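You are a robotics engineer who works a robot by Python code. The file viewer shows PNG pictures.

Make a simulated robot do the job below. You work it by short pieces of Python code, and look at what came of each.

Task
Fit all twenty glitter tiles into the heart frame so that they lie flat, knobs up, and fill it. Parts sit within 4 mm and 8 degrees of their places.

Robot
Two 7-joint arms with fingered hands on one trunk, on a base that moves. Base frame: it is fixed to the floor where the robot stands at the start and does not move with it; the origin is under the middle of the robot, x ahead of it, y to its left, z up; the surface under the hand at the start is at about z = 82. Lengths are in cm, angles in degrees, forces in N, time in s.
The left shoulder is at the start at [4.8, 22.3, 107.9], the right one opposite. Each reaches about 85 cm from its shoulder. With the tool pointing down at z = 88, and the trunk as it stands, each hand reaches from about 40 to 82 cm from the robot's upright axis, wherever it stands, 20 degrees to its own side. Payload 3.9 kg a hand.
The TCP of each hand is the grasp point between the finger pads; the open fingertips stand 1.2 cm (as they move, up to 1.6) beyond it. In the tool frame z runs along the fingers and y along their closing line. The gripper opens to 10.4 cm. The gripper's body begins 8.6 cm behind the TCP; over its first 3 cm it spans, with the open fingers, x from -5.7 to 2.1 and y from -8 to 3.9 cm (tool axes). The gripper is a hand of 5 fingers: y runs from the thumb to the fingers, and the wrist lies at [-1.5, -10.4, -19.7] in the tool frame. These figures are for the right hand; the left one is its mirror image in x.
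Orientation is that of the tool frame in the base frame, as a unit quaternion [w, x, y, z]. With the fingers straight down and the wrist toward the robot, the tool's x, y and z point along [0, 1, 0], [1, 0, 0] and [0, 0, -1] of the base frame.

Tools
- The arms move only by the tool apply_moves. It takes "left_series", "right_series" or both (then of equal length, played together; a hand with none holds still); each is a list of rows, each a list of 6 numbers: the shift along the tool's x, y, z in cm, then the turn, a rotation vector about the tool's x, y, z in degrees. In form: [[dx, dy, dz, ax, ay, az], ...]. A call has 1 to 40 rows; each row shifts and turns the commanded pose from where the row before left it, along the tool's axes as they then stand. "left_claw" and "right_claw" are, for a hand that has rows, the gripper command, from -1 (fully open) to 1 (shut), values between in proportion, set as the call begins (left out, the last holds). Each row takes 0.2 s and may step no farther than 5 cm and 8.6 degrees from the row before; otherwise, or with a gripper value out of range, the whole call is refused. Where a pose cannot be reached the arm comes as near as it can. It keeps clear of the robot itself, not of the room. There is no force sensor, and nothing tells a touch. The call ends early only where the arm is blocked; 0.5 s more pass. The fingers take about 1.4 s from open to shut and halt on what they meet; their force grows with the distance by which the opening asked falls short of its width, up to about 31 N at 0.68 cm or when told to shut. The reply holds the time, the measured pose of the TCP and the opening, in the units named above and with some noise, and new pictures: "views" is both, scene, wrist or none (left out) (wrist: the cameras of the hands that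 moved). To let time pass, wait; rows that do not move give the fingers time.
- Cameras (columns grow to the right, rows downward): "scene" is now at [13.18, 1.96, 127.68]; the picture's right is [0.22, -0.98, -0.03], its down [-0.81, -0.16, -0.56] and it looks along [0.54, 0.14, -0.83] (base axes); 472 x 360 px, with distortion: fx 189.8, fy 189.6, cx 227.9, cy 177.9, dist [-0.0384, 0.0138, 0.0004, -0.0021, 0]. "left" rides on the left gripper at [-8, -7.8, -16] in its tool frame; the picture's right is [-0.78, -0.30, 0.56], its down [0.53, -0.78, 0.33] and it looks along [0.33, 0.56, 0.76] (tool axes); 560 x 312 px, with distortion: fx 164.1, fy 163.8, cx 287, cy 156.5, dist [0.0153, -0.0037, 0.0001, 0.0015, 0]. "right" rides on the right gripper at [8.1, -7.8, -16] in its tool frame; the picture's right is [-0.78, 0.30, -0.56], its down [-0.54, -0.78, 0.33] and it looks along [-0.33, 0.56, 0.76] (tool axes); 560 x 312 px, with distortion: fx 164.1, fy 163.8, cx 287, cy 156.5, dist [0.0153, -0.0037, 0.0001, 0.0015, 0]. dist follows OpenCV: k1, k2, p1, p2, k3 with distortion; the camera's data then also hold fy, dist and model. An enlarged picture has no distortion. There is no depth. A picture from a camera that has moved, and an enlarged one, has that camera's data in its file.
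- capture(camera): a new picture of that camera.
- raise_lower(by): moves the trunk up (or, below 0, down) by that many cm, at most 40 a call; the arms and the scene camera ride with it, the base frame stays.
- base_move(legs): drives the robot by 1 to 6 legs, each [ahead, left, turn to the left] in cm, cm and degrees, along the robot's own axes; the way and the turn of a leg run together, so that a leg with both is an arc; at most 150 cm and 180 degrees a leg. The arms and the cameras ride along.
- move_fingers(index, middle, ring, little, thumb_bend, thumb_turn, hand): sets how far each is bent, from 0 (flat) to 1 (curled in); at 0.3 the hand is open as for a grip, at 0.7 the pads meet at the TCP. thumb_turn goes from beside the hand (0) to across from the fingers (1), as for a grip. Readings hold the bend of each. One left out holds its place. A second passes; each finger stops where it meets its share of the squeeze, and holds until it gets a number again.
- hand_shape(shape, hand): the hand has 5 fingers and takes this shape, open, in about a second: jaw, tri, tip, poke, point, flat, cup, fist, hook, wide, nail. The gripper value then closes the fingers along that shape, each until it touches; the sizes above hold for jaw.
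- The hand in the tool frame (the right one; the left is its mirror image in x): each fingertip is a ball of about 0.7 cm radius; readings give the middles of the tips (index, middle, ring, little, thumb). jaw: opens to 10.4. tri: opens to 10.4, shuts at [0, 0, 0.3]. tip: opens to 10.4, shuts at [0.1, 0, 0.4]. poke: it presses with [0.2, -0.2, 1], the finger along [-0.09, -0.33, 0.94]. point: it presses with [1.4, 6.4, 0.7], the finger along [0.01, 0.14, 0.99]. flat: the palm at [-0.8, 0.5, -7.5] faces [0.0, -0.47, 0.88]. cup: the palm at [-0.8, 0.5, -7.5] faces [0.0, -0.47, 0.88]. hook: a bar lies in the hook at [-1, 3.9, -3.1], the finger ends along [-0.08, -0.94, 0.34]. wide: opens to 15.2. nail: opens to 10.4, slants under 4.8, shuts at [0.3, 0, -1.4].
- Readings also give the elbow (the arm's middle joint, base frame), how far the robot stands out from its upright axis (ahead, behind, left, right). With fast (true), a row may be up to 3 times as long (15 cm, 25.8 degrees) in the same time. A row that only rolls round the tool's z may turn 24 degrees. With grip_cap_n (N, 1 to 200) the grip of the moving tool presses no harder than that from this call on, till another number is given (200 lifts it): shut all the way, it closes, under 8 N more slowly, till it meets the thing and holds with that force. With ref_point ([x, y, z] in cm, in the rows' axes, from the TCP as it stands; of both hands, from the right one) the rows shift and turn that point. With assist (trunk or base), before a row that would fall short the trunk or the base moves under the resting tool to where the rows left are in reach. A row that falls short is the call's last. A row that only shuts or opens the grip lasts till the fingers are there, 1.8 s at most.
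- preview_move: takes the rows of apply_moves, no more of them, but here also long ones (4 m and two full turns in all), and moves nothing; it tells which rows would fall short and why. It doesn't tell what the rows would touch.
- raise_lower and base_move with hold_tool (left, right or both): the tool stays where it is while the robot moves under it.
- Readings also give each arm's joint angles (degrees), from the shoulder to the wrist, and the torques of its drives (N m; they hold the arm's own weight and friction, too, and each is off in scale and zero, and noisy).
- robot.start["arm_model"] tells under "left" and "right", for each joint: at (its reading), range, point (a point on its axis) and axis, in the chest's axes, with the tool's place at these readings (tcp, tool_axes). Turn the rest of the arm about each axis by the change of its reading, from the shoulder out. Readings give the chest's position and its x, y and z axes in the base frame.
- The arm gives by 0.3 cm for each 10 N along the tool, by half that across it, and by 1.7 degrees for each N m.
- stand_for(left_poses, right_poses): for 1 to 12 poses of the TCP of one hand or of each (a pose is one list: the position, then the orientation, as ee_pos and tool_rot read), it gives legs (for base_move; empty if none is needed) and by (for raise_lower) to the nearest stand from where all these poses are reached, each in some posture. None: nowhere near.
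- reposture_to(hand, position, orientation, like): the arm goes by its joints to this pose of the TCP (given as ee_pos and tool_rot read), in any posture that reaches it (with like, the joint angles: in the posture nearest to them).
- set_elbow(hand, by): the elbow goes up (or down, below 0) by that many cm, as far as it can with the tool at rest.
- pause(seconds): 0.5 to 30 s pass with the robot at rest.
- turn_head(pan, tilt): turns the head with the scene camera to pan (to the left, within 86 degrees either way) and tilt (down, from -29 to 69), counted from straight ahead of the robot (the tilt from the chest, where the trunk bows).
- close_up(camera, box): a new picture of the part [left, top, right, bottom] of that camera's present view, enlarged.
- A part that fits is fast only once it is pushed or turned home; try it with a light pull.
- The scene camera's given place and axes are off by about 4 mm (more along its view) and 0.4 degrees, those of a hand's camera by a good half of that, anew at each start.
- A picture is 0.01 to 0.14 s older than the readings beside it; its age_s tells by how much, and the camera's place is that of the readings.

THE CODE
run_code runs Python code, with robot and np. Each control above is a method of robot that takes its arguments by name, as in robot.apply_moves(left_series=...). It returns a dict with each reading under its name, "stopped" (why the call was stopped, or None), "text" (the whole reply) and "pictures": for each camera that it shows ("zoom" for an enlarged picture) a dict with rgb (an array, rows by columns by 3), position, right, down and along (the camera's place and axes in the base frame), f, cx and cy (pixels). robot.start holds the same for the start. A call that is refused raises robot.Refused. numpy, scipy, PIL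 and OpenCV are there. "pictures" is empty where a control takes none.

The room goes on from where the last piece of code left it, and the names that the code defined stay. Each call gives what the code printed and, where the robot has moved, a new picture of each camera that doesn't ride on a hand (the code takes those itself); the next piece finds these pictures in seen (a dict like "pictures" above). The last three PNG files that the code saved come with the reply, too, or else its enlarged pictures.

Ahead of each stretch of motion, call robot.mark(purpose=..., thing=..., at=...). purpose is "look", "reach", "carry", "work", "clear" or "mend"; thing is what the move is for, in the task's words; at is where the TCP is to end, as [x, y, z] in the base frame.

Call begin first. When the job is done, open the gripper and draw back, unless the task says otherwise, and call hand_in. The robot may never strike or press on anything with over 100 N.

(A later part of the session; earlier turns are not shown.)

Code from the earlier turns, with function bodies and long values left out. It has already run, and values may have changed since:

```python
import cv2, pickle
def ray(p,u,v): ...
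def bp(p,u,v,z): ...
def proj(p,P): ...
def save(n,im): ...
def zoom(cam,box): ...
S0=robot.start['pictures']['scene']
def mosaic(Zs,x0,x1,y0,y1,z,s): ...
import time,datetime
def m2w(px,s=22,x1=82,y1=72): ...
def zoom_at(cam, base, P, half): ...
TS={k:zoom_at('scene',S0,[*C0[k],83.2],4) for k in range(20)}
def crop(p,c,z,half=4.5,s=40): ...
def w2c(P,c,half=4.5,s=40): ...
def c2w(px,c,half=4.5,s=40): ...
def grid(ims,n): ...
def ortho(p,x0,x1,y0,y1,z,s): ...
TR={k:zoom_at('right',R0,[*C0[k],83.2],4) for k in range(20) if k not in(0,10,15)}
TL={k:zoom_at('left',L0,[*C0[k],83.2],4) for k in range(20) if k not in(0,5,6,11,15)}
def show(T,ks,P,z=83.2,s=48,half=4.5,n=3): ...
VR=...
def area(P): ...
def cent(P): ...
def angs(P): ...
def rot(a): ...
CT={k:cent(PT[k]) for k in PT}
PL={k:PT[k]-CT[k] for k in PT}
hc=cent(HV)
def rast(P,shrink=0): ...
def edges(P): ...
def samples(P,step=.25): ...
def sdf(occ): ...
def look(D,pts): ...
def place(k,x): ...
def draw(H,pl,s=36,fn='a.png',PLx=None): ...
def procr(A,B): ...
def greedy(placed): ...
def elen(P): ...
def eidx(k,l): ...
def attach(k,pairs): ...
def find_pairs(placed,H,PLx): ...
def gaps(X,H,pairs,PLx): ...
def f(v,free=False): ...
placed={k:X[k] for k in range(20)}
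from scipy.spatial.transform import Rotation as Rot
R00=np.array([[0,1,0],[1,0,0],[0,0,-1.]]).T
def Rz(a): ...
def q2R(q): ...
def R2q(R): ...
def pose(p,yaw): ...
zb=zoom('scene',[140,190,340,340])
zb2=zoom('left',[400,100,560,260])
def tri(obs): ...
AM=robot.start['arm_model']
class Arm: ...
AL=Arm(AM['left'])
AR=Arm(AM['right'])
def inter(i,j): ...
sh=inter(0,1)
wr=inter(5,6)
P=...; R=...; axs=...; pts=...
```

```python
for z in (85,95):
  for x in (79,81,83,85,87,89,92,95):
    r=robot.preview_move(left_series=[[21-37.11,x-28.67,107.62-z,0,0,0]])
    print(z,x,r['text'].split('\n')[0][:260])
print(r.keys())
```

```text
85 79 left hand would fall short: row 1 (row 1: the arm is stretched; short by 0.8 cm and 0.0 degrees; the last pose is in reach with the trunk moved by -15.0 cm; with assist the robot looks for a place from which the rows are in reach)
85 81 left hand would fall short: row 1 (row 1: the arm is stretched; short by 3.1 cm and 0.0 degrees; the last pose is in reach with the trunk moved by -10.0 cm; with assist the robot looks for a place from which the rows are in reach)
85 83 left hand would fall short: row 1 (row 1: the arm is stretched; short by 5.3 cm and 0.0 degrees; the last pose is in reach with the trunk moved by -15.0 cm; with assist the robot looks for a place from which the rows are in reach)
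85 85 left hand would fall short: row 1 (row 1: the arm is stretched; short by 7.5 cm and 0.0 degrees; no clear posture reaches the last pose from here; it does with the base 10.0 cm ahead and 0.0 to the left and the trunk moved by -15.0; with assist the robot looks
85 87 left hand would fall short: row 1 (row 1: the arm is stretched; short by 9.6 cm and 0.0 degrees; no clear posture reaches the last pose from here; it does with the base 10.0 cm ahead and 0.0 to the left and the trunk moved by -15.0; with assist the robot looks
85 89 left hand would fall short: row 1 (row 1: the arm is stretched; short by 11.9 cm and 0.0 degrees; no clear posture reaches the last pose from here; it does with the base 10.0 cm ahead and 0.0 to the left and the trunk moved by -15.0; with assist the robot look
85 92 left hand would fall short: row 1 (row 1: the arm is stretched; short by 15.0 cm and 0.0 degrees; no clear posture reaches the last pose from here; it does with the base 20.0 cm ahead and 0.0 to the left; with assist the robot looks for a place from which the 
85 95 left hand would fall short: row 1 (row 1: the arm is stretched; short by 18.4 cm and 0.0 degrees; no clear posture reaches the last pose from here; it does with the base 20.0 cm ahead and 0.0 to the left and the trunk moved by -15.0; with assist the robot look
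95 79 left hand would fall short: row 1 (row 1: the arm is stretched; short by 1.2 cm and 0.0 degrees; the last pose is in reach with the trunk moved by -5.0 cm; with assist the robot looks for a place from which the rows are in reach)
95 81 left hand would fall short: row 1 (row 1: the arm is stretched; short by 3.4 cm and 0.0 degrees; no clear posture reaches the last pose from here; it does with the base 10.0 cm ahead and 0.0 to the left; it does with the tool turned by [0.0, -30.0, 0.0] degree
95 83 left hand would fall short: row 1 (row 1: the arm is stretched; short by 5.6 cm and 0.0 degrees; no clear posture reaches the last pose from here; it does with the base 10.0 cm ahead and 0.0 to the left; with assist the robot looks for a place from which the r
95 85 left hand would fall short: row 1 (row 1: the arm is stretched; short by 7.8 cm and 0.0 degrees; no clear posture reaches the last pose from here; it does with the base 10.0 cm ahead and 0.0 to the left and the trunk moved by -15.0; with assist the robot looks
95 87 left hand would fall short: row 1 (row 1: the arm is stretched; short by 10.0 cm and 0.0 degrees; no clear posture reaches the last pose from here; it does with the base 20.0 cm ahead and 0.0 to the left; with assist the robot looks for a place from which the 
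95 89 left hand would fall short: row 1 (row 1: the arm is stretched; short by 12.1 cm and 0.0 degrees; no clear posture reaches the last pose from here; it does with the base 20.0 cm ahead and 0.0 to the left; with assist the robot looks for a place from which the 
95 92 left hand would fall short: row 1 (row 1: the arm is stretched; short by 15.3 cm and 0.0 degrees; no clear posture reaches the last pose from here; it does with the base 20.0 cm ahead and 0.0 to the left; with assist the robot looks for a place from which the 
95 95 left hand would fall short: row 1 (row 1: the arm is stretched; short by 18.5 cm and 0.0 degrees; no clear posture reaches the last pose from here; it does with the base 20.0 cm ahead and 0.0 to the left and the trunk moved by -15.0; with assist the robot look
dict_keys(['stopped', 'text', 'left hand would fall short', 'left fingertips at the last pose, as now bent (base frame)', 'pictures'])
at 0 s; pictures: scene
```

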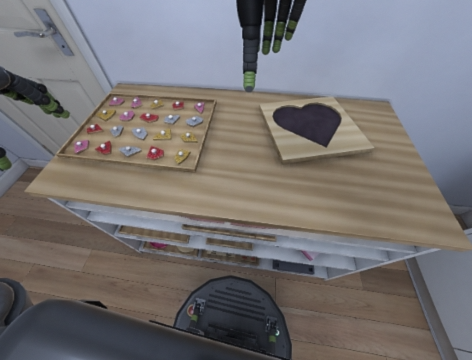

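```python
DTH={k:(np.degrees(placed[k][2])+180)%360-180 for k in range(20)}
TG={k:placed[k][:2]+hc for k in range(20)}
WOFF=np.array([1.5,-10.44,-19.72])
YW=np.arange(-180,180,5)
WO=np.array([Rz(y)@R00@WOFF for y in YW])
def need(sh,k):
    d=[]
    for y in YW:
        w1=np.r_[CT[k],86]+Rz(y)@R00@WOFF;w2=np.r_[TG[k],86]+Rz(y+DTH[k])@R00@WOFF
        d.append(max(np.linalg.norm(w1-sh),np.linalg.norm(w2-sh)))
    i=np.argmin(d);return d[i],YW[i]
for sx in (23,26.5,28.5):
  for sy in (5,10,15,20):
    n=[need(np.array([sx,sy,98]),k) for k in range(20)]
    print(sx,sy,' '.join(f'{k}:{a:.0f}' for k,(a,b) in enumerate(n)))
```

```text
23 5 0:65 1:58 2:53 3:48 4:45 5:60 6:52 7:46 8:46 9:41 10:54 11:55 12:52 13:45 14:38 15:55 16:46 17:47 18:44 19:49
23 10 0:61 1:55 2:50 3:46 4:44 5:59 6:51 7:44 8:47 9:43 10:50 11:54 12:54 13:46 14:39 15:55 16:49 17:46 18:46 19:51
23 15 0:57 1:52 2:47 3:44 4:44 5:58 6:50 7:44 8:48 9:45 10:46 11:53 12:56 13:48 14:41 15:54 16:52 17:44 18:48 19:53
23 20 0:54 1:50 2:45 3:44 4:44 5:59 6:50 7:46 8:51 9:47 10:46 11:53 12:59 13:50 14:43 15:55 16:55 17:43 18:51 19:55
26.5 5 0:62 1:56 2:50 3:46 4:42 5:58 6:50 7:44 8:44 9:38 10:53 11:52 12:49 13:42 14:34 15:54 16:43 17:45 18:41 19:46
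26.5 10 0:58 1:52 2:47 3:43 4:41 5:57 6:48 7:41 8:44 9:39 10:48 11:51 12:51 13:43 14:36 15:53 16:46 17:43 18:43 19:48
26.5 15 0:55 1:49 2:44 3:41 4:40 5:57 6:48 7:41 8:46 9:42 10:44 11:50 12:53 13:45 14:38 15:52 16:49 17:42 18:45 19:50
26.5 20 0:52 1:47 2:42 3:41 4:41 5:57 6:48 7:43 8:49 9:44 10:44 11:50 12:56 13:47 14:40 15:52 16:52 17:41 18:48 19:52
28.5 5 0:61 1:55 2:49 3:44 4:40 5:57 6:49 7:43 8:43 9:36 10:52 11:50 12:47 13:40 14:33 15:53 16:42 17:44 18:39 19:44
28.5 10 0:57 1:51 2:46 3:41 4:39 5:56 6:47 7:39 8:43 9:38 10:47 11:49 12:49 13:41 14:34 15:52 16:44 17:42 18:41 19:46
28.5 15 0:53 1:48 2:43 3:39 4:39 5:55 6:47 7:39 8:44 9:40 10:43 11:49 12:52 13:43 14:36 15:51 16:47 17:41 18:44 19:48
28.5 20 0:50 1:45 2:40 3:40 4:39 5:55 6:46 7:41 8:47 9:43 10:42 11:48 12:54 13:45 14:38 15:51 16:51 17:39 18:47 19:51
at 0 s; pictures: none, as the robot has not moved
```

```python
def Ry(a): return Rot.from_euler('y',a,degrees=True).as_matrix()
def chest(bx,by,h,off=(5.3,0,98.5),pitch=14): return np.array([bx,by,0])+Rz(h)@np.array(off),Rz(h)@Ry(pitch)
def ik2(A,p,R,q0,ch,n=25):
    c,C=ch;p=C.T@(p-c);R=C.T@R
    q=np.array(q0,float);lo=A.rg[:,0];hi=A.rg[:,1]
    for it in range(n):
        P,Rr,pts,axs=A.fk(q)
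        e=np.r_[p-P,20*Rot.from_matrix(R@Rr.T).as_rotvec()]
        J=np.vstack([np.cross(axs,P-pts).T,20*axs.T])
        Ji=J.T@np.linalg.inv(J@J.T+.5*np.eye(6))
        g=np.exp(-(q-lo)/12)-np.exp(-(hi-q)/12)
        el=c+C@pts[3]
        Je=np.zeros(7);Je[:3]=(C@np.cross(axs[:3],pts[3]-pts[:3]).T)[2]
        g=g*15+Je/30*(np.clip(103-el[2],-3,10)*.5)
        dq=np.degrees(Ji@e)+(np.eye(7)-Ji@J)@g*(1 if it<n-4 else 0)
        dq*=min(1,15/max(1e-9,np.abs(dq).max()));q=np.clip(q+dq,lo+1,hi-1)
    P,Rr,pts,axs=A.fk(q);e=np.r_[p-P,20*Rot.from_matrix(R@Rr.T).as_rotvec()]
    return q,np.linalg.norm(e),np.min(np.r_[q-lo,hi-q]),c+C@pts[3]
def yawrange(xy,ch,z=86):
    sh=ch[0]+ch[1]@np.array([3.98,22.1,.1]);y0=round(np.degrees(np.arctan2(xy[1]-sh[1],xy[0]-sh[0]))/10)*10
    q0,e,m,el=ik2(AL,np.r_[xy,z],Rz(y0)@R00,AL.at,ch,60);out={}
    if e>.2: return out
    out[y0]=(m,q0,el)
    for sg in(1,-1):
        q=q0
        for i in range(1,20):
            q,e,m,el=ik2(AL,np.r_[xy,z],Rz(y0+sg*10*i)@R00,q,ch,10)
            if e>.2 or m<6: break
            out[y0+sg*10*i]=(m,q,el)
    return out
t0=time.time()
for st in [(3,6,-30),(3,8,-45)]:
    ch=chest(*st);print(st,(ch[0]+ch[1]@np.array([3.98,22.1,.1])).round(1))
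    for k in range(20):
        a=yawrange(CT[k],ch);b=yawrange(TG[k],ch)
        if not a or not b: print(k,'none');continue
        o=[(max(min(a),min(b)-d),min(max(a),max(b)-d),d) for d in (DTH[k],DTH[k]-360,DTH[k]+360)]
        o=[tuple(int(v) for v in x) for x in o if x[1]>=x[0]]
        print(k,(min(a),max(a)),(min(b),max(b)),o)
print(time.time()-t0)
```

```text
(3, 6, -30) [22.  20.5 97.6]
0 (-20, 100) (-30, -30) [(-9, -9, -20)]
1 (-60, 80) (-40, -40) []
2 (-80, 70) (-100, -40) [(-35, 24, -64)]
3 (-90, 50) (-100, -30) [(-82, -12, -17)]
4 (-120, 130) (-120, -10) [(5, 115, -125)]
5 none
6 (-80, 170) (-40, -40) [(-74, -74, 34)]
7 (-90, 170) (-100, 0) [(-78, 21, -21)]
8 none
9 (-120, 30) (-80, -30) [(-31, 18, -48)]
10 none
11 none
12 none
13 (-130, 130) (-80, -20) [(-42, 17, -37)]
14 (10, 10) (-110, -10) []
15 none
16 none
17 (40, 40) (-120, 10) []
18 none
19 none
(3, 8, -45) [25.1 17.1 97.6]
0 (-20, 130) (-120, 30) [(-20, 50, -20)]
1 (-60, 130) (-150, 0) [(8, 130, -158)]
2 (-80, 150) (-170, 20) [(-80, 84, -64)]
3 (-100, 160) (-160, 30) [(-100, 47, -17)]
4 (-110, 60) (-180, 50) [(-54, 60, -125)]
5 (-50, 150) (-70, -40) []
6 (40, 180) (-140, 10) []
7 (-110, 180) (-150, 60) [(-110, 81, -21)]
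8 (-120, 160) (-110, -10) [(-120, -43, 33)]
9 (-130, 140) (-140, 30) [(-91, 78, -48)]
10 none
11 none
12 none
13 (30, 30) (-120, 40) [(30, 30, -37)]
14 none
15 none
16 none
17 none
18 none
19 none
12.069182634353638
at 0 s; pictures: none, as the robot has not moved
```

```python
def rod(a,th):
    a=np.asarray(a);return Rot.from_rotvec(np.asarray(th)[...,None]*a).as_matrix()
def setup(A):
    def inter(ix):
        M=[np.eye(3)-np.outer(A.a[k],A.a[k]) for k in ix];c=np.linalg.solve(sum(M),sum(m@A.p[k] for m,k in zip(M,ix)))
        return c,[float(np.linalg.norm(m@(c-A.p[k])).round(2)) for m,k in zip(M,ix)]
    A.sh,e1=inter([0,1,2]);A.wr,e2=inter([4,5,6]);print(e1,e2)
    A.woff=A.R.T@(A.wr-A.tcp)
    A.q4s=np.linspace(8,144,273)
    A.w4=(rod(A.a[3],np.radians(A.q4s-A.at[3]))@(A.wr-A.p[3]))+A.p[3]-A.sh
    A.d4=np.linalg.norm(A.w4,axis=1)
setup(AL);setup(AR)
def dav(R,a,at,sg):
    # R = rot(a0)rot(a1)rot(a2), a0 _|_ a1 _|_ a2
    a0,a1,a2=a
    c=np.einsum('i,nij,j->n',a0,R,a2)
    A_=a0@a2;B_=a0@np.cross(a1,a2);ph=np.arctan2(B_,A_)
    t1=ph+sg*np.arccos(np.clip(c/np.hypot(A_,B_),-1,1))
    R1=rod(a1,t1);u=R1@a2;v=R@a2
    t0=np.arctan2(np.cross(u,v)@a0,(u*v).sum(1)-(u@a0)*(v@a0))
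    R2=np.transpose(rod(a0,t0)@R1,(0,2,1))@R;w=R2@a1
    t2=np.arctan2(np.cross(a1,w)@a2,w@a1)
    return (np.degrees(np.stack([t0,t1,t2],1))+at+180)%360-180
SW=np.arange(-180,180,5.)
def ikall(A,p,R,ch,SW=SW):
    c,C=ch;p=C.T@(p-c);R=C.T@R;w=p+R@A.woff-A.sh;d=np.linalg.norm(w)
    if d>A.d4.max() or d<A.d4.min(): return None
    q4=np.interp(-d,-A.d4,A.q4s);R4=rod(A.a[3],np.radians(q4-A.at[3]));w0=R4@(A.wr-A.p[3])+A.p[3]-A.sh
    def frame(w,e):
        x=w/np.linalg.norm(w);y=e-(e@x)*x;y/=np.linalg.norm(y);return np.stack([x,y,np.cross(x,y)],1)
    Rs=rod(w/d,np.radians(SW))@frame(w,C.T@np.array([0,0,-1.]))@frame(w0,A.p[3]-A.sh).T
    Rw=np.transpose(Rs@R4,(0,2,1))@R@A.R.T
    el=(Rs@(A.p[3]-A.sh)+A.sh)@C.T+c
    out=[]
    for s1 in(1,-1):
        qa=dav(Rs,A.a[:3],A.at[:3],s1)
        for s2 in(1,-1):
            out.append(np.c_[qa,np.full(len(SW),q4),dav(Rw,A.a[4:],A.at[4:],s2)])
    Q=np.array(out);M=np.minimum(Q-A.rg[:,0],A.rg[:,1]-Q);M[...,3]+=10
    return Q,M.min(-1),el
ch0=(np.array(robot.start['chest position']),np.array(robot.start['chest axes']).T)
Q,M,el=ikall(AL,np.array(robot.start['left_ee_pos']),R00,ch0)
e=np.abs(Q-AL.at).max(-1);i=np.unravel_index(e.argmin(),e.shape);print(i,SW[i[1]],Q[i].round(),el[i[1]]);BR=i[0]
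def ymap(xy,ch,z=86,br=None):
    s=''
    for y in range(-180,180,10):
        r=ikall(AL,np.r_[xy,z],Rz(y)@R00,ch)
        if r is None: s+='-';continue
        Q,M,el=r;ok=(el[:,2]>93)&(SW>=30)&(SW<=150) if SW[i[1]]>0 else (el[:,2]>93)&(SW<=-30)&(SW>=-150)
        m=M[BR if br is None else br][ok].max() if ok.any() else -1
        s+='#' if m>20 else '+' if m>8 else '.'
    return s
for st in [(3,6,-30),(3,8,-45)]:
    ch=chest(*st);print(st)
    for k in range(20): print(f'{k:2d}',ymap(CT[k],ch),ymap(TG[k],ch),round(DTH[k]))
```

```text
[0.0, 0.0, 0.0] [0.0, 0.0, 0.0]
[0.0, 0.0, 0.0] [0.0, 0.0, 0.0]
(np.int64(1), np.int64(53)) 85.0 [ 66. 120. -22. 133. 113. -73.  29.] [ -7.6862152   51.03062935 117.71025919]
(3, 6, -30)
 0 ----------------###############----- -------..................----------- -20
 1 ------------+##################++--- -............................------- -158
 2 ---------++###################+++..- .........++++++.................---. -65
 3 .----..++###################+++++... ---......+++++++.............------- -17
 4 ......++##################+++++..... .......+++++++++++.................. -126
 5 -------------####################+.- -----------.........---------------- 28
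 6 ....--...++#####################+++. ----.......................--------- 35
 7 ......+++#####################+++++. -----....++++++++++.........-------- -22
 8 ...+++++####################++++++.. -------.................------------ 33
 9 ++++++####################+++++..... -----......++++............--------- -48
10 ..........++####++++++++++########++ ---........................--------- -82
11 ......++++#####++++++++++#+#++++++++ ------...................----------- 105
12 ..++++++#######++++++######+++++++.. ------------........---------------- -160
13 ++++++#############+++++##+++++..... -------....+++++..........---------- -38
14 +++++############+++++++#++++.....++ --......++++++++++.............----- -120
15 ++.......+++++++..........++++++++++ ---------..............------------- 34
16 ...+++++++++++..........++++++++++++ ---------.............-------------- -54
17 .+++++++++++++........++++++++++.... --....++++++###+++++............---- 97
18 ++++++#####+++++++--------++++....++ -------..................----------- -113
19 +++#########+++-----------++....++++ ----------.............------------- 155
(3, 8, -45)
 0 ----------------###############----- -----.+++########+++++......-------- -20
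 1 ------------+###################+.-- ...+++++#######+++++................ -158
 2 ---------++#####################++.. .+++++############+++............... -65
 3 .......++#####################++++.. ...++++###########++++.............. -17
 4 .....+++#####################++++... .++++###############++++............ -126
 5 -------------+##+++++++++++++####++- --------....++.........------------- 28
 6 ..........+##++++++..++++++++++##+++ ....+++++#######++++...........----- 35
 7 ......++++##++++++++++++++++++++++++ --.++++##############++++.......---- -22
 8 ..++++++#####+++++++++####++++++++.. ----...+++++++++++.........--------- 33
 9 ++++++#####################+++++.... --..++++##########++++.........----- -48
10 +....----..++++..............+++++++ .....+++++##++++++.............----. -82
11 +......++++++................+++++++ ---....++++++++++..........--------- 105
12 ..++++++++++..............+++++++++. ---------...++++.......------------- -160
13 ++++++++++++.........+++++++++++.... -----.+++###########++++.....------- -38
14 +++++#####++++++++++++++++++++....++ ..++++##############++++............ -120
15 +++................................. -------..+++++++++.......----------- 34
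16 .................................... ------....+++++..........----------- -54
17 .................................... ..++++###############++++........... 97
18 +++++++...........----------.......+ -----..+++++++++++++.......--------- -113
19 ++++++++++.....-------------....++++ -------..+++++++++++.....----------- 155
at 0 s; pictures: none, as the robot has not moved
```

```python
r=ikall(AL,np.r_[TG[9],86],Rz(-30)@R00,chest(3,6,-30));print(r[0][:,54].round(),r[2][54])
for st in [(3,14,0),(3,10,-15),(3,6,-30),(3,8,-45)]:
    ch=chest(*st);print(st)
    for k in range(20): print(f'{k:2d}',ymap(CT[k],ch,br=3),ymap(TG[k],ch,br=3),round(DTH[k]))
```

```text
[[ -67.  139.   90.   87. -111.   72. -130.]
 [ -67.  139.   90.   87.   69.  -72.   50.]
 [ 113.   41.  -90.   87. -111.   72. -130.]
 [ 113.   41.  -90.   87.   69.  -72.   50.]] [ 54.24293872  24.9766856  101.95190287]
(3, 14, 0)
 0 --------------##############+------- ------------------------------------ -20
 1 ------------###############+++------ ------------......------------------ -158
 2 ----------#################+++------ -----------........----------------- -65
 3 ----------################+++------- -------------.....------------------ -17
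 4 ---------+################+--------- ----------.+++++.....--------------- -126
 5 ----------+###############+++++...-- ------------------------------------ 28
 6 ------..+#################+++++..... ------------------------------------ 35
 7 ......++#################++++++..... ------------------------------------ -22
 8 .....++###################++++...... ------------------------------------ 33
 9 ----.+####################+++....--- ------------------------------------ -48
10 .......+++###############+++++...... ------------------------------------ -82
11 .....+++################++++++...... ------------------------------------ 105
12 ...+++###################++++++..... ------------------------------------ -160
13 +++++####################++++++..... ------------------------------------ -38
14 ++++######################++++...... ------------.......----------------- -120
15 .......++++###########+++........... ------------------------------------ 34
16 ....++++#############+++++.......... ------------------------------------ -54
17 +++++############++++++++++++.....++ -----------.++++++...--------------- 97
18 ++++############++++++##+++++....+++ ------------------------------------ -113
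19 +++##############+#######++++...++++ ------------------------------------ 155
(3, 10, -15)
 0 --------------#############++++----- ------------######++---------------- -20
 1 -----------+##############++++..---- ------+###########+++..------------- -158
 2 ---------+###############+++++...--- ------+#############+++.------------ -65
 3 -------++################+++++...--- -------+############++..------------ -17
 4 ------.+#################++++...---- ------################+++.---------- -126
 5 ----------++############++++........ ------------------------------------ 28
 6 ........++#############++++......... ---------#########++..-------------- 35
 7 ......+++##############+++++........ ---------#############+------------- -22
 8 ....+++################++++++....... ------------+++++.------------------ 33
 9 ...+++#################+++++++...... ---------+#########++.-------------- -48
10 ...........++##++++++++++........... --------++######+++..--------------- -82
11 ........+++##++++++++#++............ -----------++++++..----------------- 105
12 .....++++############++............. ------------------------------------ -160
13 ..++++###############++++++......... -----------#########+--------------- -38
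14 ++++##################+++++++......+ -------###############++.----------- -120
15 ...........+++..........+........... ------------------------------------ 34
16 .........++++........++............. ------------------------------------ -54
17 .......+++#+++++++++++.............. -------################++.---------- 97
18 .++++++#######+++------............. ------------++++++.----------------- -113
19 ++###########+++-----++++++....+++++ ------------------------------------ 155
(3, 6, -30)
 0 ----------------##########+++++----- -------################++----------- -20
 1 ------------+######+####+++......--- -.+###################++++...------- -158
 2 ---------+++###########+++.........- ..++###################++++.....---. -65
 3 .----..+++############+++........... ---+###################+++...------- -17
 4 ......++##############+++++......... ..++###################++++......... -126
 5 -------------++++++..++++++........- -----------#########---------------- 28
 6 ....--......+++++++....++........... ----+##################+++.--------- 35
 7 ..........+++++....+++++............ -----+##################+++.-------- -22
 8 ........++###+++++++#++............. -------################+------------ 33
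 9 ....++++############+++............. -----+#################+++.--------- -48
10 .............++..................... ---+##################+++..--------- -82
11 .................................... ------################++.----------- 105
12 ..........++........................ ------------########---------------- -160
13 ........++++.......+++.............. -------#################++---------- -38
14 ......++###++++++++++............... --.++##################++++....----- -120
15 .................................... ---------#############+------------- 34
16 .................................... ---------############+-------------- -54
17 .................................... --.++##################++++.....---- 97
18 .......+..........--------.......... -------################++----------- -113
19 .....+++++++...-----------.......... ----------#############------------- 155
(3, 8, -45)
 0 ----------------.+++.+..+++++..----- -----+################++++..-------- -20
 1 ------------.++++.......++........-- ++###################+++++.......... -158
 2 ---------..+++++.................... +++##################+++++.......... -65
 3 .........+++++++.....++............. .++##################+++++.......... -17
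 4 ........++##+++++++++++............. +++#################+++++++......... -126
 5 -------------..+...................- --------###############------------- 28
 6 .................................... ..++##################++++.....----- 35
 7 .................................... --.++#################++++......---- -22
 8 .........+.......................... ----+#################+++..--------- 33
 9 .......+++.........++............... --.+##################++++.....----- -48
10 .....----........................... .++###################++++.....----. -82
11 .................................... ---+##################+++..--------- 105
12 .................................... ---------##############------------- -160
13 .................................... -----+#################+++...------- -38
14 .................................... .+++#################+++++.......... -120
15 .................................... -------################++----------- 34
16 .................................... ------################+++----------- -54
17 .................................... ..++#################++++........... 97
18 ..................----------........ -----#################++++.--------- -113
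19 ...............-------------........ -------+###############++----------- 155
at 0 s; pictures: none, as the robot has not moved
```

```python
SW2=np.arange(10,140,10.)
def mg(xy,y,ch,z=86,br=3):
    p=np.r_[xy,z];R=Rz(y)@R00
    d=np.linalg.norm(p+R@AL.woff-ch[0]-ch[1]@AL.sh)
    if d>61.5: return -50
    r=ikall(AL,p,R,ch,SW2)
    if r is None: return -50
    Q,M,el=r;m=np.minimum(M[br],85-Q[br][:,1]+5);ok=el[:,2]>93
    return m[ok].max() if ok.any() else -40
YS=np.arange(-150,131,20)
t0=time.time()
TRK={0:((.5,0,108.4),7.5),-10:((5.3,0,98.5),14),8:((-2,0,116),3)}
for tr in (0,-10,8):
  for h in (-20,-30,-40,-50):
    for by in (0,8,16,24):
        ch=chest(3.5-by*.07,by,h,*TRK[tr])
        b=[max(min(mg(CT[k],y,ch),mg(TG[k],y+DTH[k],ch)) for y in YS) for k in range(20)]
        print(tr,h,by,''.join('#' if m>18 else '+' if m>8 else '.' for m in b),sum(m>8 for m in b))
print(time.time()-t0)
```

```text
0 -20 0 #####.#####+.##+##+. 17
0 -20 8 #####.##.##..##..#.. 12
0 -20 16 .####..#......#..#.. 7
0 -20 24 .................... 0
0 -30 0 #####.######.###++++ 18
0 -30 8 #####.#####+.##.+#.. 15
0 -30 16 .+###.##.##..#+..#.. 11
0 -30 24 ..#.#.........+..#.. 4
0 -40 0 ###########+.###++.+ 18
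0 -40 8 #####+#####+.#++++.+ 18
0 -40 16 #####.#####..++..#.. 13
0 -40 24 .+###.##.##...+..#.. 10
0 -50 0 ###########+.+++++.+ 18
0 -50 8 ##########++.+++++.+ 18
0 -50 16 #####.####+..#++++.+ 16
0 -50 24 #+###.##.#+..++..+.. 12
-10 -20 0 #++##.++++++.++..... 13
-10 -20 8 ++###.+++#+..++..+.. 13
-10 -20 16 .####.++.#+..+#..+.. 11
-10 -20 24 ..+.#.........+..+.. 4
-10 -30 0 +++++++#+#+...+....+ 13
-10 -30 8 ++++++++++...++....+ 13
-10 -30 16 +.++#.+++#...++..+.. 11
-10 -30 24 ..+##.++.#....+..#.. 8
-10 -40 0 +++++++..+.......... 8
-10 -40 8 +++++..+.+....+....+ 9
-10 -40 16 #++++.++++...++..... 11
-10 -40 24 +.++#..+.+...++..... 8
-10 -50 0 ++....+............. 3
-10 -50 8 ++.++............... 4
-10 -50 16 +.+++....+.......... 5
-10 -50 24 +.+++...++.......... 6
8 -20 0 .####.#####..##..#+. 13
8 -20 8 .####.##.##...#..#.. 10
8 -20 16 ..#.#.........+..#.. 4
8 -20 24 .................... 0
8 -30 0 #####.######.#####++ 18
8 -30 8 #####.#####+.#+..#.. 14
8 -30 16 .####..#......#..#.. 7
8 -30 24 .................#.. 1
8 -40 0 #####.######.#####++ 18
8 -40 8 #####.#####+.##+##.. 16
8 -40 16 .####.##.##..#+..#.. 11
8 -40 24 .+###.........+..#.. 6
8 -50 0 ###########+.#####++ 19
8 -50 8 ###########+.#####.+ 18
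8 -50 16 #####.#####+.##..#.. 14
8 -50 24 .+###.##.##..++..#.. 11
69.65296483039856
at 0 s; pictures: none, as the robot has not moved
```

```python
YS=np.arange(-150,131,10)
TRK[4]=((-.8,0,112.3),5.2)
for tr in (0,4):
  for h in (-30,-37,-44):
    for by in (-9,-4,1):
        ch=chest(3.3-by*.07,by,h,*TRK[tr])
        b=[max(min(mg(CT[k],y,ch),mg(TG[k],y+DTH[k],ch)) for y in YS) for k in range(20)]
        print(tr,h,by,' '.join(f'{m:3.0f}' for m in b))
zc=zoom('scene',[340,200,472,360]);save('a.png',cv2.resize(zc['rgb'],None,fx=2,fy=2))
zd=zoom('right',[280,200,460,312]);save('b.png',cv2.resize(zd['rgb'],None,fx=2,fy=2))
for uv in [(410,262),(445,358),(420,262),(460,358)]: print(uv,bp(S0,*uv,0).round(),bp(S0,*uv,40).round())
```

```text
0 -30 -9 -50  30  31  29  28 -50  24  32  32  30  35  17   5  26  28  26  21  18  17  15
0 -30 -4  23  32  30  29  29  22  28  34  31  28  34  19  -5  28  27  26  22  17  12  14
0 -30 1  31  28  28  30  28 -50  28  32  30  27  30  18 -50  30  25  20  18  19  11  15
0 -37 -9 -50  26  30  29  27  22  27  29  30  30  33  14  11  20  23  24  18  16  14  15
0 -37 -4  19  30  31  30  30  28  28  31  31  33  29  16   2  22  23  20  17  12   9  12
0 -37 1  28  30  30  30  24  28  28  33  30  33  27  16  -8  23  22  18  17  14   8  13
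0 -44 -9 -50  25  27  27  24  17  22  25  25  27  29  13  15  20  17  20  17  13  12  13
0 -44 -4 -50  31  29  29  26  26  26  24  27  26  26  13   8  18  18  21  15  12  12  12
0 -44 1  27  34  33  33  29  29  26  25  25  28  22  15  -1  17  20  18  15  11   5  12
4 -30 -9 -50  32  36  36  34 -50  28  37  34  37  38  19   5  35  31  30  29  21  22  14
4 -30 -4 -50  38  36  36  33 -50  31  37  36  36  38  22   1  34  29  29  26  22  19  19
4 -30 1  33  35  35  36  33 -50  32  37  36  36  35  20 -50  32  25  22  25  23  12  10
4 -37 -9 -50  29  34  34  30 -50  28  35  34  37  36  19  10  28  25  27  26  20  18  13
4 -37 -4 -50  36  36  35  33  25  30  34  35  36  35  17   3  30  26  24  22  20  17  15
4 -37 1  31  35  36  36  33  25  32  37  36  36  33  19  -1  30  25  25  22  20  12  14
4 -44 -9 -50  28  32  33  28  20  25  31  30  33  33  17  14  23  20  23  22  17  15  15
4 -44 -4 -50  35  36  33  29  30  28  33  29  35  32  16   5  24  22  25  23  18  16  15
4 -44 1  30  37  37  35  31  33  30  30  32  35  30  17  -0  27  22  23  19  19  15  13
(410, 262) [  57. -102.    0.] [ 44. -69.  40.]
(445, 358) [  14. -104.    0.] [ 14. -71.  40.]
(420, 262) [  59. -108.    0.] [ 44. -73.  40.]
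(460, 358) [  16. -110.    0.] [ 15. -75.  40.]
at 0 s; pictures: a.png, b.png
```

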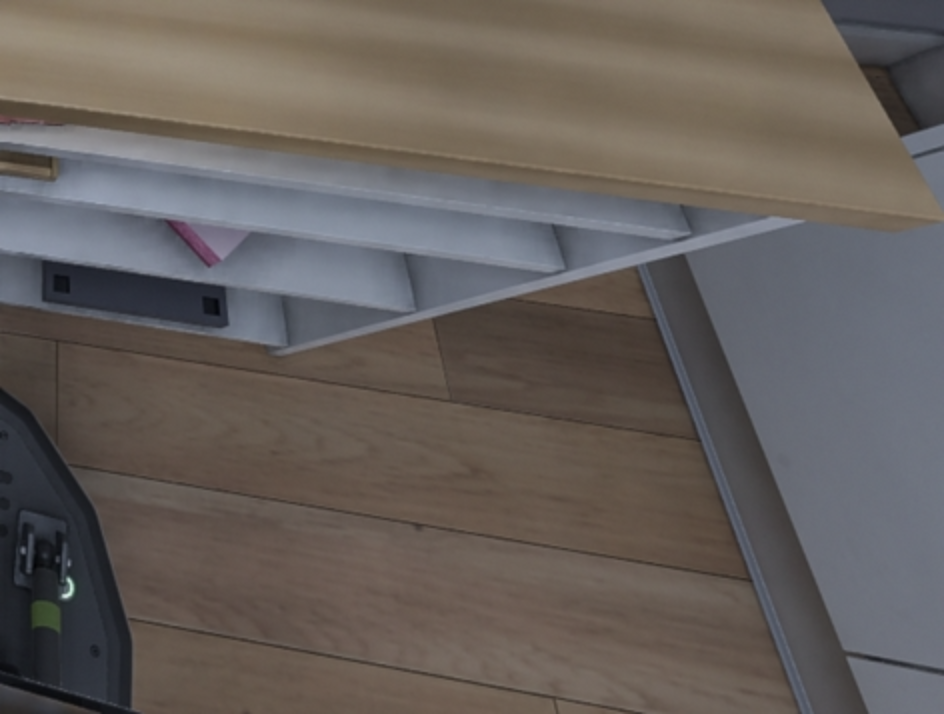

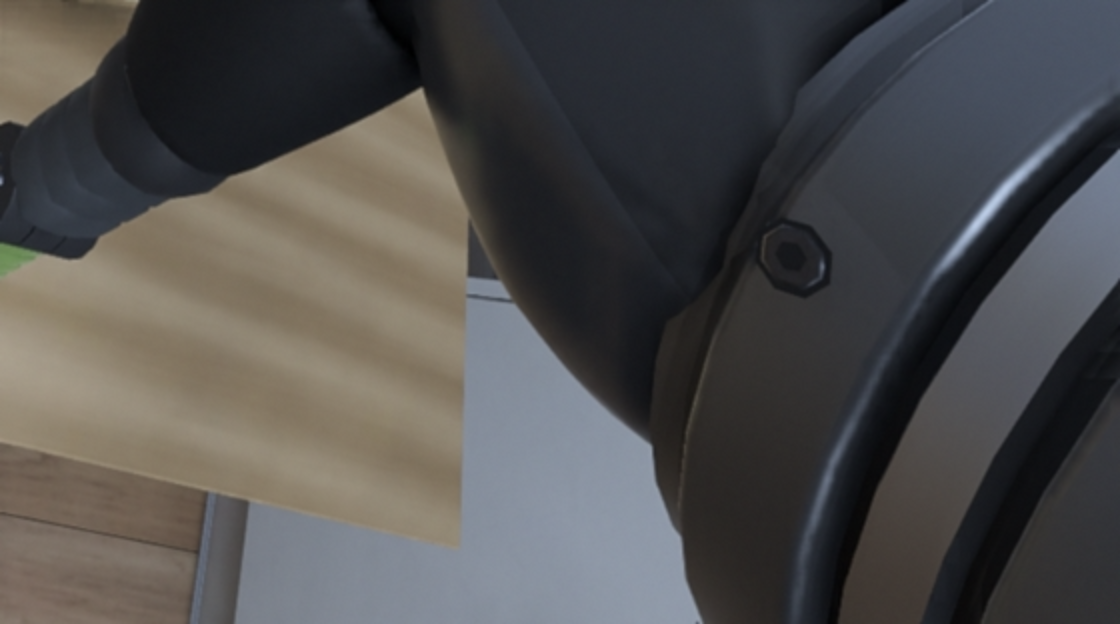

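```python
robot.mark(purpose='reach',thing='glitter tile',at=[55.9,34.7,85])
r=robot.base_move(legs=[[3.2,0,-35]])
print(r['text']);ST=r
S1=r['pictures']['scene'];print({k:v for k,v in S1.items() if k!='rgb'})
R1=robot.capture(camera='right')['pictures']['right'];L1=robot.capture(camera='left')['pictures']['left']
save('a.png',cv2.resize(np.vstack([L1['rgb'],R1['rgb']]),None,fx=2,fy=2,interpolation=cv2.INTER_CUBIC))
```

```text
t: 2.0
left_ee_pos: [47.88, 12.85, 107.63]
left_tool_rot: [0.0, 0.888, 0.461, -0.001]
left_grip_width: 10.36
left_shape: jaw
left_bend: [0.3, 0.3, 0.3, 0.3, 0.3, 0.97]
left_fingertips: [[-0.6, 5.79, 0.31], [1.13, 5.9, 0.38], [2.79, 6.04, 0.01], [4.29, 5.63, -1.88], [-0.01, -5.87, 0.23]]
left_joint angles: [64.4, 121.4, -20.6, 133.3, 113.6, -72.0, 28.3]
left_joint torques: [0.57, 5.94, 5.37, -4.09, -0.35, 0.57, -0.01]
left_elbow: [25.71, 45.04, 118.23]
right_ee_pos: [41.09, -22.23, 114.27]
right_tool_rot: [-0.001, 0.888, 0.46, -0.001]
right_grip_width: 10.36
right_shape: jaw
right_bend: [0.3, 0.3, 0.3, 0.3, 0.3, 0.97]
right_fingertips: [[0.63, 5.73, 0.31], [-1.12, 5.86, 0.42], [-2.78, 5.93, -0.05], [-4.28, 5.68, -1.92], [-0.04, -5.89, 0.18]]
right_joint angles: [131.9, 10.7, -79.7, 94.0, -91.9, 99.9, -97.2]
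right_joint torques: [13.65, 0.86, 5.49, -2.83, -0.74, -0.02, 0.07]
right_elbow: [13.29, -40.77, 126.51]
trunk travel left (down, up): [-20.0, 19.1]
robot x, y, heading: [2.72, -0.99, -35.2]
stands out: [51.0, 41.5, 58.7, 32.3]
chest position: [3.93, -1.34, 108.33]
chest axes: [[0.8096, -0.5721, -0.1315], [0.577, 0.8168, -0.0017], [0.1084, -0.0745, 0.9913]]
head pan, tilt: [12.6, 48.6]
{'position': array([ 14.94,  -7.02, 127.68]), 'right': array([-0.3867, -0.9218, -0.027 ]), 'down': array([-0.7582,  0.3344, -0.5597]), 'along': array([ 0.525 , -0.1959, -0.8283]), 'f': 189.8, 'cx': 227.9, 'cy': 177.9, 'fy': 189.6, 'dist': array([-0.0384,  0.0138,  0.0004, -0.0021,  0.    ]), 'model': 'radial', 'age_s': 0.043}
at 2 s; pictures: scene, a.png
```

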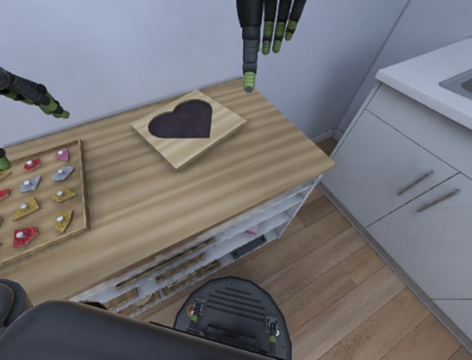

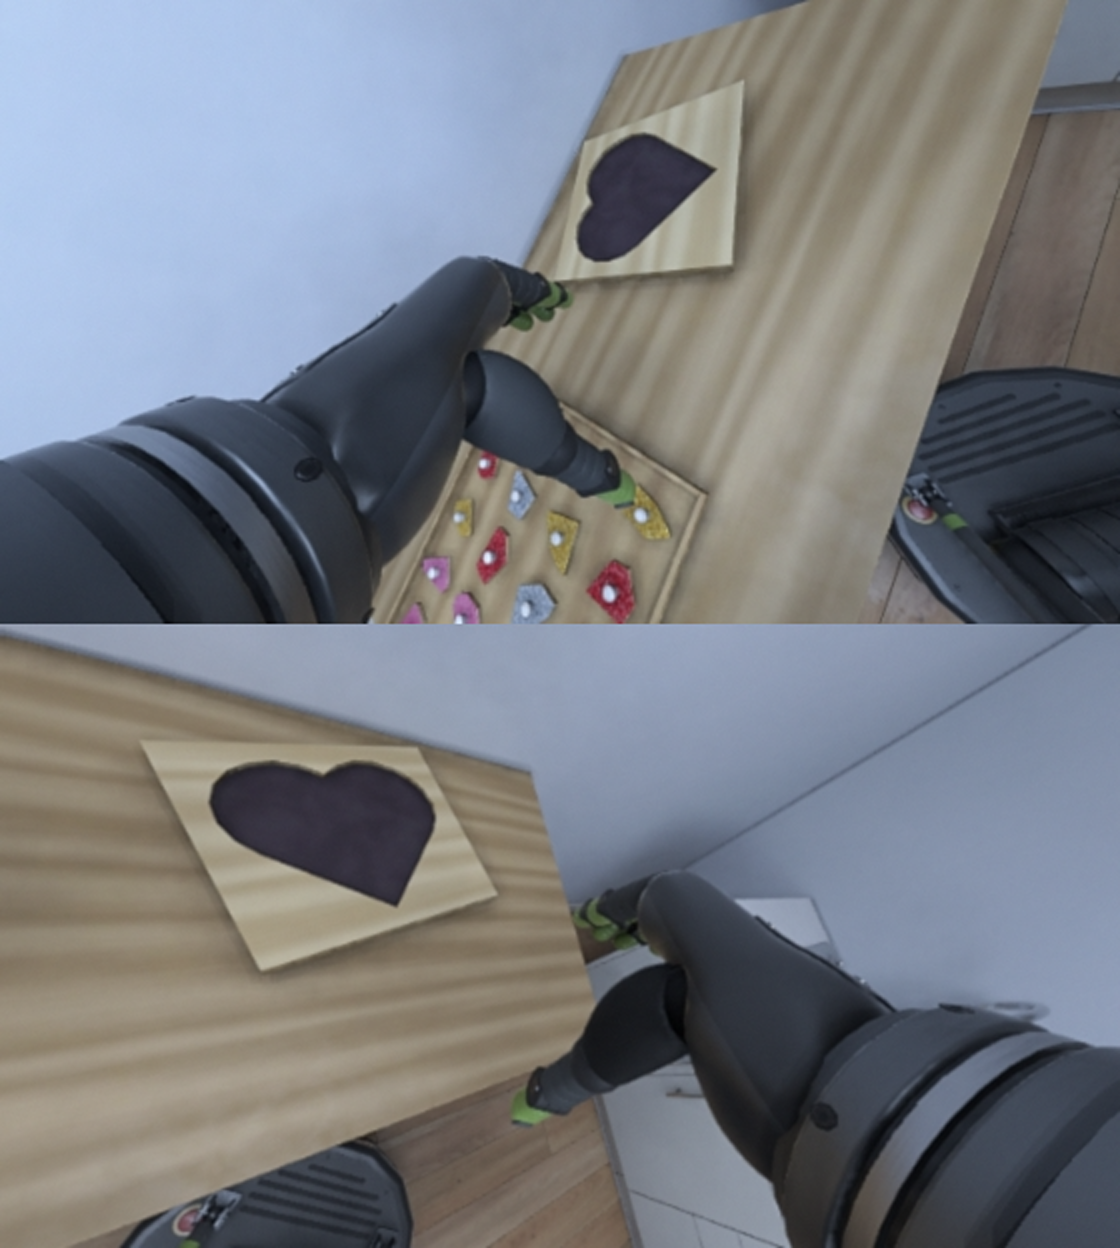

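```python
def inview(base,P,m=12):
    uv=proj(base,np.array(P));H,W=base['rgb'].shape[:2]
    return (np.array(P)-base['position'])@base['along']>3 and m<uv[0]<W-m and m<uv[1]<H-m
HP=[[76,-5,84],[78,-19,84],[63,-14,84],[69,-4,84],[69,-21,84]]
ZH1={c:[zoom_at(c,b,P,3) for P in HP] for c,b in(('scene',S1),('left',L1),('right',R1))}
TL1={k:zoom_at('left',L1,[*CT[k],83.2],3.5) for k in (1,2,3,7,8,12,13,18,19)}
TS1={k:zoom_at('scene',S1,[*CT[k],83.2],3.5) for k in (3,4,8,9,13,14,18,19)}
for c in ZH1:
    print(c,np.array([z['position'] for z in ZH1[c]]).std(0),np.degrees(np.array([z['along'] for z in ZH1[c]]).std(0)),[round(z['f']) for z in ZH1[c]])
save('a.png',np.hstack([mosaic(ZH1[c],56,86,-28,2,84,20) for c in ZH1]))
```

```text
scene [1.77635684e-15 8.88178420e-16 1.42108547e-14] [0.00000000e+00 0.00000000e+00 6.36110936e-15] [1103, 1105, 1116, 1109, 1112]
left [0. 0. 0.] [0. 0. 0.] [985, 988, 983, 983, 986]
right [0. 0. 0.] [0. 0. 0.] [988, 986, 985, 988, 985]
at 2 s; pictures: a.png
```

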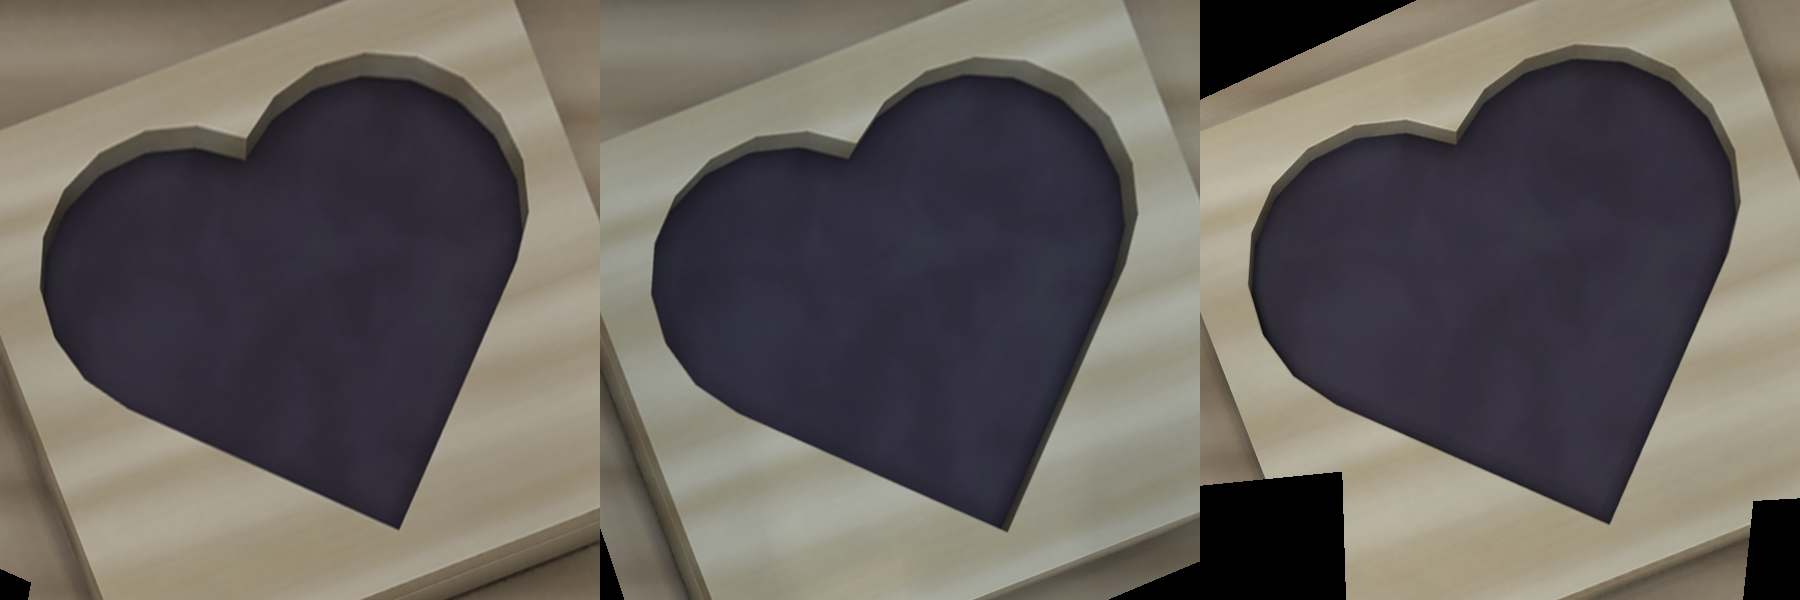

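```python
TS_=25;TH_=5.0;NT=int(2*TH_*TS_)
gx=(np.arange(NT)+.5)/TS_-TH_
GX,GY=np.meshgrid(gx,gx,indexing='ij')   # template[i,j] <-> local (x=gx[i], y=gx[j])
CAL={'scene':np.zeros(6),'left':np.zeros(6),'right':np.zeros(6)}
def cor(p,x):
    if isinstance(x,str): x=CAL[x]
    B=np.stack([p['right'],p['down'],p['along']],1);U,_,Vt=np.linalg.svd(B);B=U@Vt
    B2=B@Rot.from_rotvec(np.radians(x[3:6])).as_matrix()
    q=dict(p);q['position']=p['position']+B@x[:3];q['right'],q['down'],q['along']=B2.T
    return q
def Tm(x,y,z,yaw):
    T=np.eye(4);T[:3,:3]=Rz(yaw);T[:3,3]=x,y,z;return T
def ap(T,P):
    P=np.asarray(P,float)
    if P.shape[-1]==2: P=np.concatenate([P,np.zeros(P.shape[:-1]+(1,))],-1)
    return P@T[:3,:3].T+T[:3,3]
def tyaw(T): return np.degrees(np.arctan2(T[1,0],T[0,0]))
def rect(p,T):
    uv=proj(p,ap(T,np.stack([GX,GY],-1))).astype(np.float32);h,w=p['rgb'].shape[:2]
    im=cv2.remap(np.ascontiguousarray(p['rgb']),uv[...,0],uv[...,1],cv2.INTER_CUBIC,borderMode=cv2.BORDER_REPLICATE)
    return im,(uv[...,0]>2)&(uv[...,0]<w-3)&(uv[...,1]>2)&(uv[...,1]<h-3)
def pmask(P):
    m=np.zeros((NT,NT),np.uint8);q=(np.asarray(P)[:,::-1]+TH_)*TS_-.5
    cv2.fillPoly(m,[np.round(q*16).astype(np.int32)],1,shift=4);return m
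KN={k:np.zeros(2) for k in range(20)}
CIRC=np.stack([np.cos(np.arange(24)*np.pi/12),np.sin(np.arange(24)*np.pi/12)],1)
def knobmask(p,T,k,pad=.1):
    c=ap(np.linalg.inv(T),p['position']);pts=[]
    for r,h in((.62,0),(.73,1.25),(.45,1.55)):
        q=KN[k]+CIRC*(r+pad);pts.append(c[:2]+(q-c[:2])*c[2]/(c[2]-h))
    return pmask(cv2.convexHull(np.vstack(pts).astype(np.float32))[:,0])
def G(a,s): return cv2.GaussianBlur(a.astype(np.float32),(0,0),s)
def feat(im,m):
    g=im.astype(np.float32).mean(-1);m=m.astype(np.float32)
    a=G(g*m,1.0)/(G(m,1.0)+1e-3)-G(g*m,4)/(G(m,4)+1e-3)
    return a/np.sqrt(G(a*a*m,8)/(G(m,8)+1e-3)+9)*m
def er(m,n): return cv2.erode(m.astype(np.uint8),cv2.getStructuringElement(cv2.MORPH_ELLIPSE,(2*n+1,2*n+1)))>0
TPL={}
def mktpl(k,views):
    acc=0;w=0
    for p,T in views:
        im,v=rect(p,T);m=er(pmask(PL[k]),3)&v&(knobmask(p,T,k)==0)
        d=p['position']-T[:3,3];q=(p['f']/np.linalg.norm(d)*d[2]/np.linalg.norm(d))**2
        acc=acc+feat(im,m)*q;w=w+m*q
    TPL[k]=(acc/(w+1e-6),w>0)
def match(p,k,T,search=1.0,yaws=(0,),mode='rigid',occl=None):
    F,M=TPL[k];T=T.copy()
    if search>0:
        best=(-9,)
        for dy in yaws:
            T2=T@Tm(0,0,0,dy);im,v=rect(p,T2);n=int(search*TS_)
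            if occl is not None: v=v&occl(p,T2,im)
            f=np.pad(feat(im,v),n);mm=M&(knobmask(p,T2,k)==0)
            c=cv2.matchTemplate(f,(F*mm).astype(np.float32),cv2.TM_CCORR)/mm.sum()
            i,j=np.unravel_index(c.argmax(),c.shape)
            if c[i,j]>best[0]: best=(c[i,j],T2@Tm((i-n)/TS_,(j-n)/TS_,0,0))
        T=best[1]
    A=np.eye(4)
    for it in range(7):
        im,v=rect(p,T@A);m=M&v&(knobmask(p,T,k)==0)
        if occl is not None: m=m&occl(p,T@A,im)
        if m.sum()<300: return None
        f=feat(im,m);mf=m.astype(np.float32)
        lc=G(f*F*mf,6)/np.sqrt(G(f*f*mf,6)*G(F*F*mf,6)+1e-4)
        w=np.clip((lc-(.15 if it<2 else .4))/.25,0,1)*er(m,1)
        s=w>0
        if s.sum()<200: return None
        g=(f+F)/2;ga,gb=np.gradient(g);ga=ga[s]*TS_;gb=gb[s]*TS_;x=GX[s];y=GY[s]
        J=np.stack([ga,gb,gb*x-ga*y]+([ga*x+gb*y,ga*x-gb*y,ga*y+gb*x] if mode=='affine' else []),1)
        W=w[s];d=np.linalg.solve((J.T*W)@J+1e-6*np.eye(J.shape[1]),(J.T*W)@(F-f)[s])
        D=Tm(d[0],d[1],0,np.degrees(d[2]))
        if mode=='affine': D[:2,:2]+=[[d[3]+d[4],d[5]],[d[5],d[3]-d[4]]]
        A=A@D
    cx=np.array([x@W,y@W])/W.sum();cv_=np.cov(np.stack([x,y]),aweights=W);ev,evec=np.linalg.eigh(cv_)
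    loc=np.array([cx+sg*evec[:,i]*np.sqrt(2*ev[i]) for i in(0,1) for sg in(1,-1)])
    return dict(T=T@A,loc=loc,uv=proj(p,ap(T@A,loc)),area=W.sum()/TS_**2,ncc=float((lc[s]*W).sum()/W.sum()),k=k)
TP={k:Tm(*CT[k],83.2,0) for k in range(20)}
for k in range(20):
    if k in VR: mktpl(k,[(TR[k],TP[k])])
    else: mktpl(k,[(TS[k],Tm(*(CT[k]-[.4,-.35]),83.2,0))])
VIEWS=[('scene',0,TS),('right',0,TR),('left',0,TL),('left',1,TL1),('scene',1,TS1)]
OBS=[]
for cam,st,D in VIEWS:
    s=''
    for k,p in D.items():
        m=match(p,k,TP[k],1.2,mode='affine')
        if m and m['area']>3 and m['ncc']>.55:
            m.update(cam=cam,p=p,st=st);OBS.append(m);s+=f" {k}:{(m['T'][:2,3]-CT[k]).round(2)}a{m['area']:.0f}n{m['ncc']:.2f}"
        else: s+=f' {k}:X'
    print(cam,st,s)
```

```text
scene 0  0:[-0.4   0.35]a13n1.00 1:[-0.4   0.38]a11n0.94 2:[-0.5   0.32]a10n0.95 3:[-0.59  0.29]a9n0.97 4:[-0.67  0.29]a8n0.96 5:[-0.4   0.35]a18n1.00 6:[-0.34  0.38]a14n0.96 7:[-0.44  0.34]a15n0.97 8:[-0.48  0.34]a11n0.97 9:[-0.56  0.32]a14n0.97 10:[-0.4   0.35]a10n1.00 11:[-0.31  0.42]a9n0.97 12:[-0.34  0.39]a13n0.98 13:[-0.45  0.35]a12n0.98 14:[-0.49  0.35]a10n0.98 15:[-0.4   0.35]a11n1.00 16:[-0.4   0.35]a11n1.00 17:[-0.32  0.4 ]a11n0.98 18:[-0.37  0.38]a13n0.99 19:[-0.43  0.37]a10n0.99
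right 0  1:[-0.  0.]a12n1.00 2:[ 0. -0.]a10n1.00 3:[-0. -0.]a9n1.00 4:[0. 0.]a9n1.00 5:[-0.12 -0.11]a15n0.94 6:[ 0. -0.]a15n1.00 7:[0. 0.]a15n1.00 8:[-0. -0.]a11n1.00 9:[-0. -0.]a15n1.00 11:[-0. -0.]a9n1.00 12:[ 0. -0.]a15n1.00 13:[0. 0.]a13n1.00 14:[ 0. -0.]a12n1.00 16:X 17:[-0.  0.]a12n1.00 18:[-0.  0.]a14n1.00 19:[-0. -0.]a11n1.00
left 0  1:[-0.09 -0.29]a10n0.94 2:[-0.13 -0.24]a9n0.96 3:[-0.18 -0.22]a9n0.98 4:[-0.23 -0.16]a7n0.97 7:[-0.11 -0.22]a15n0.98 8:[-0.16 -0.17]a10n0.98 9:[-0.2  -0.12]a13n0.98 10:[-0.13 -0.46]a9n0.98 12:[-0.08 -0.19]a14n0.98 13:[-0.13 -0.14]a12n0.99 14:[-0.17 -0.08]a10n0.99 16:[-0.12 -0.32]a11n0.99 17:[-0.02 -0.16]a11n0.99 18:[-0.08 -0.1 ]a13n0.99 19:[-0.14 -0.05]a10n0.99
left 1  1:[-0.22 -0.17]a11n0.98 2:[-0.25 -0.11]a10n0.99 3:[-0.29 -0.09]a8n0.95 7:[-0.2 -0.1]a15n1.00 8:[-0.24 -0.05]a11n0.99 12:[-0.14 -0.08]a14n0.99 13:[-0.2  -0.02]a13n1.00 18:[-0.13  0.  ]a14n1.00 19:[-0.17  0.05]a9n0.96
scene 1  3:[0.22 0.99]a9n0.99 4:[0.14 0.89]a8n0.98 8:[0.16 0.98]a11n0.99 9:[0.09 0.89]a14n0.99 13:[0.1  0.97]a13n0.99 14:[0.04 0.88]a10n0.99 18:[0.06 0.97]a13n1.00 19:[0.02 0.86]a10n0.99
at 2 s; pictures: none, as the robot has not moved
```

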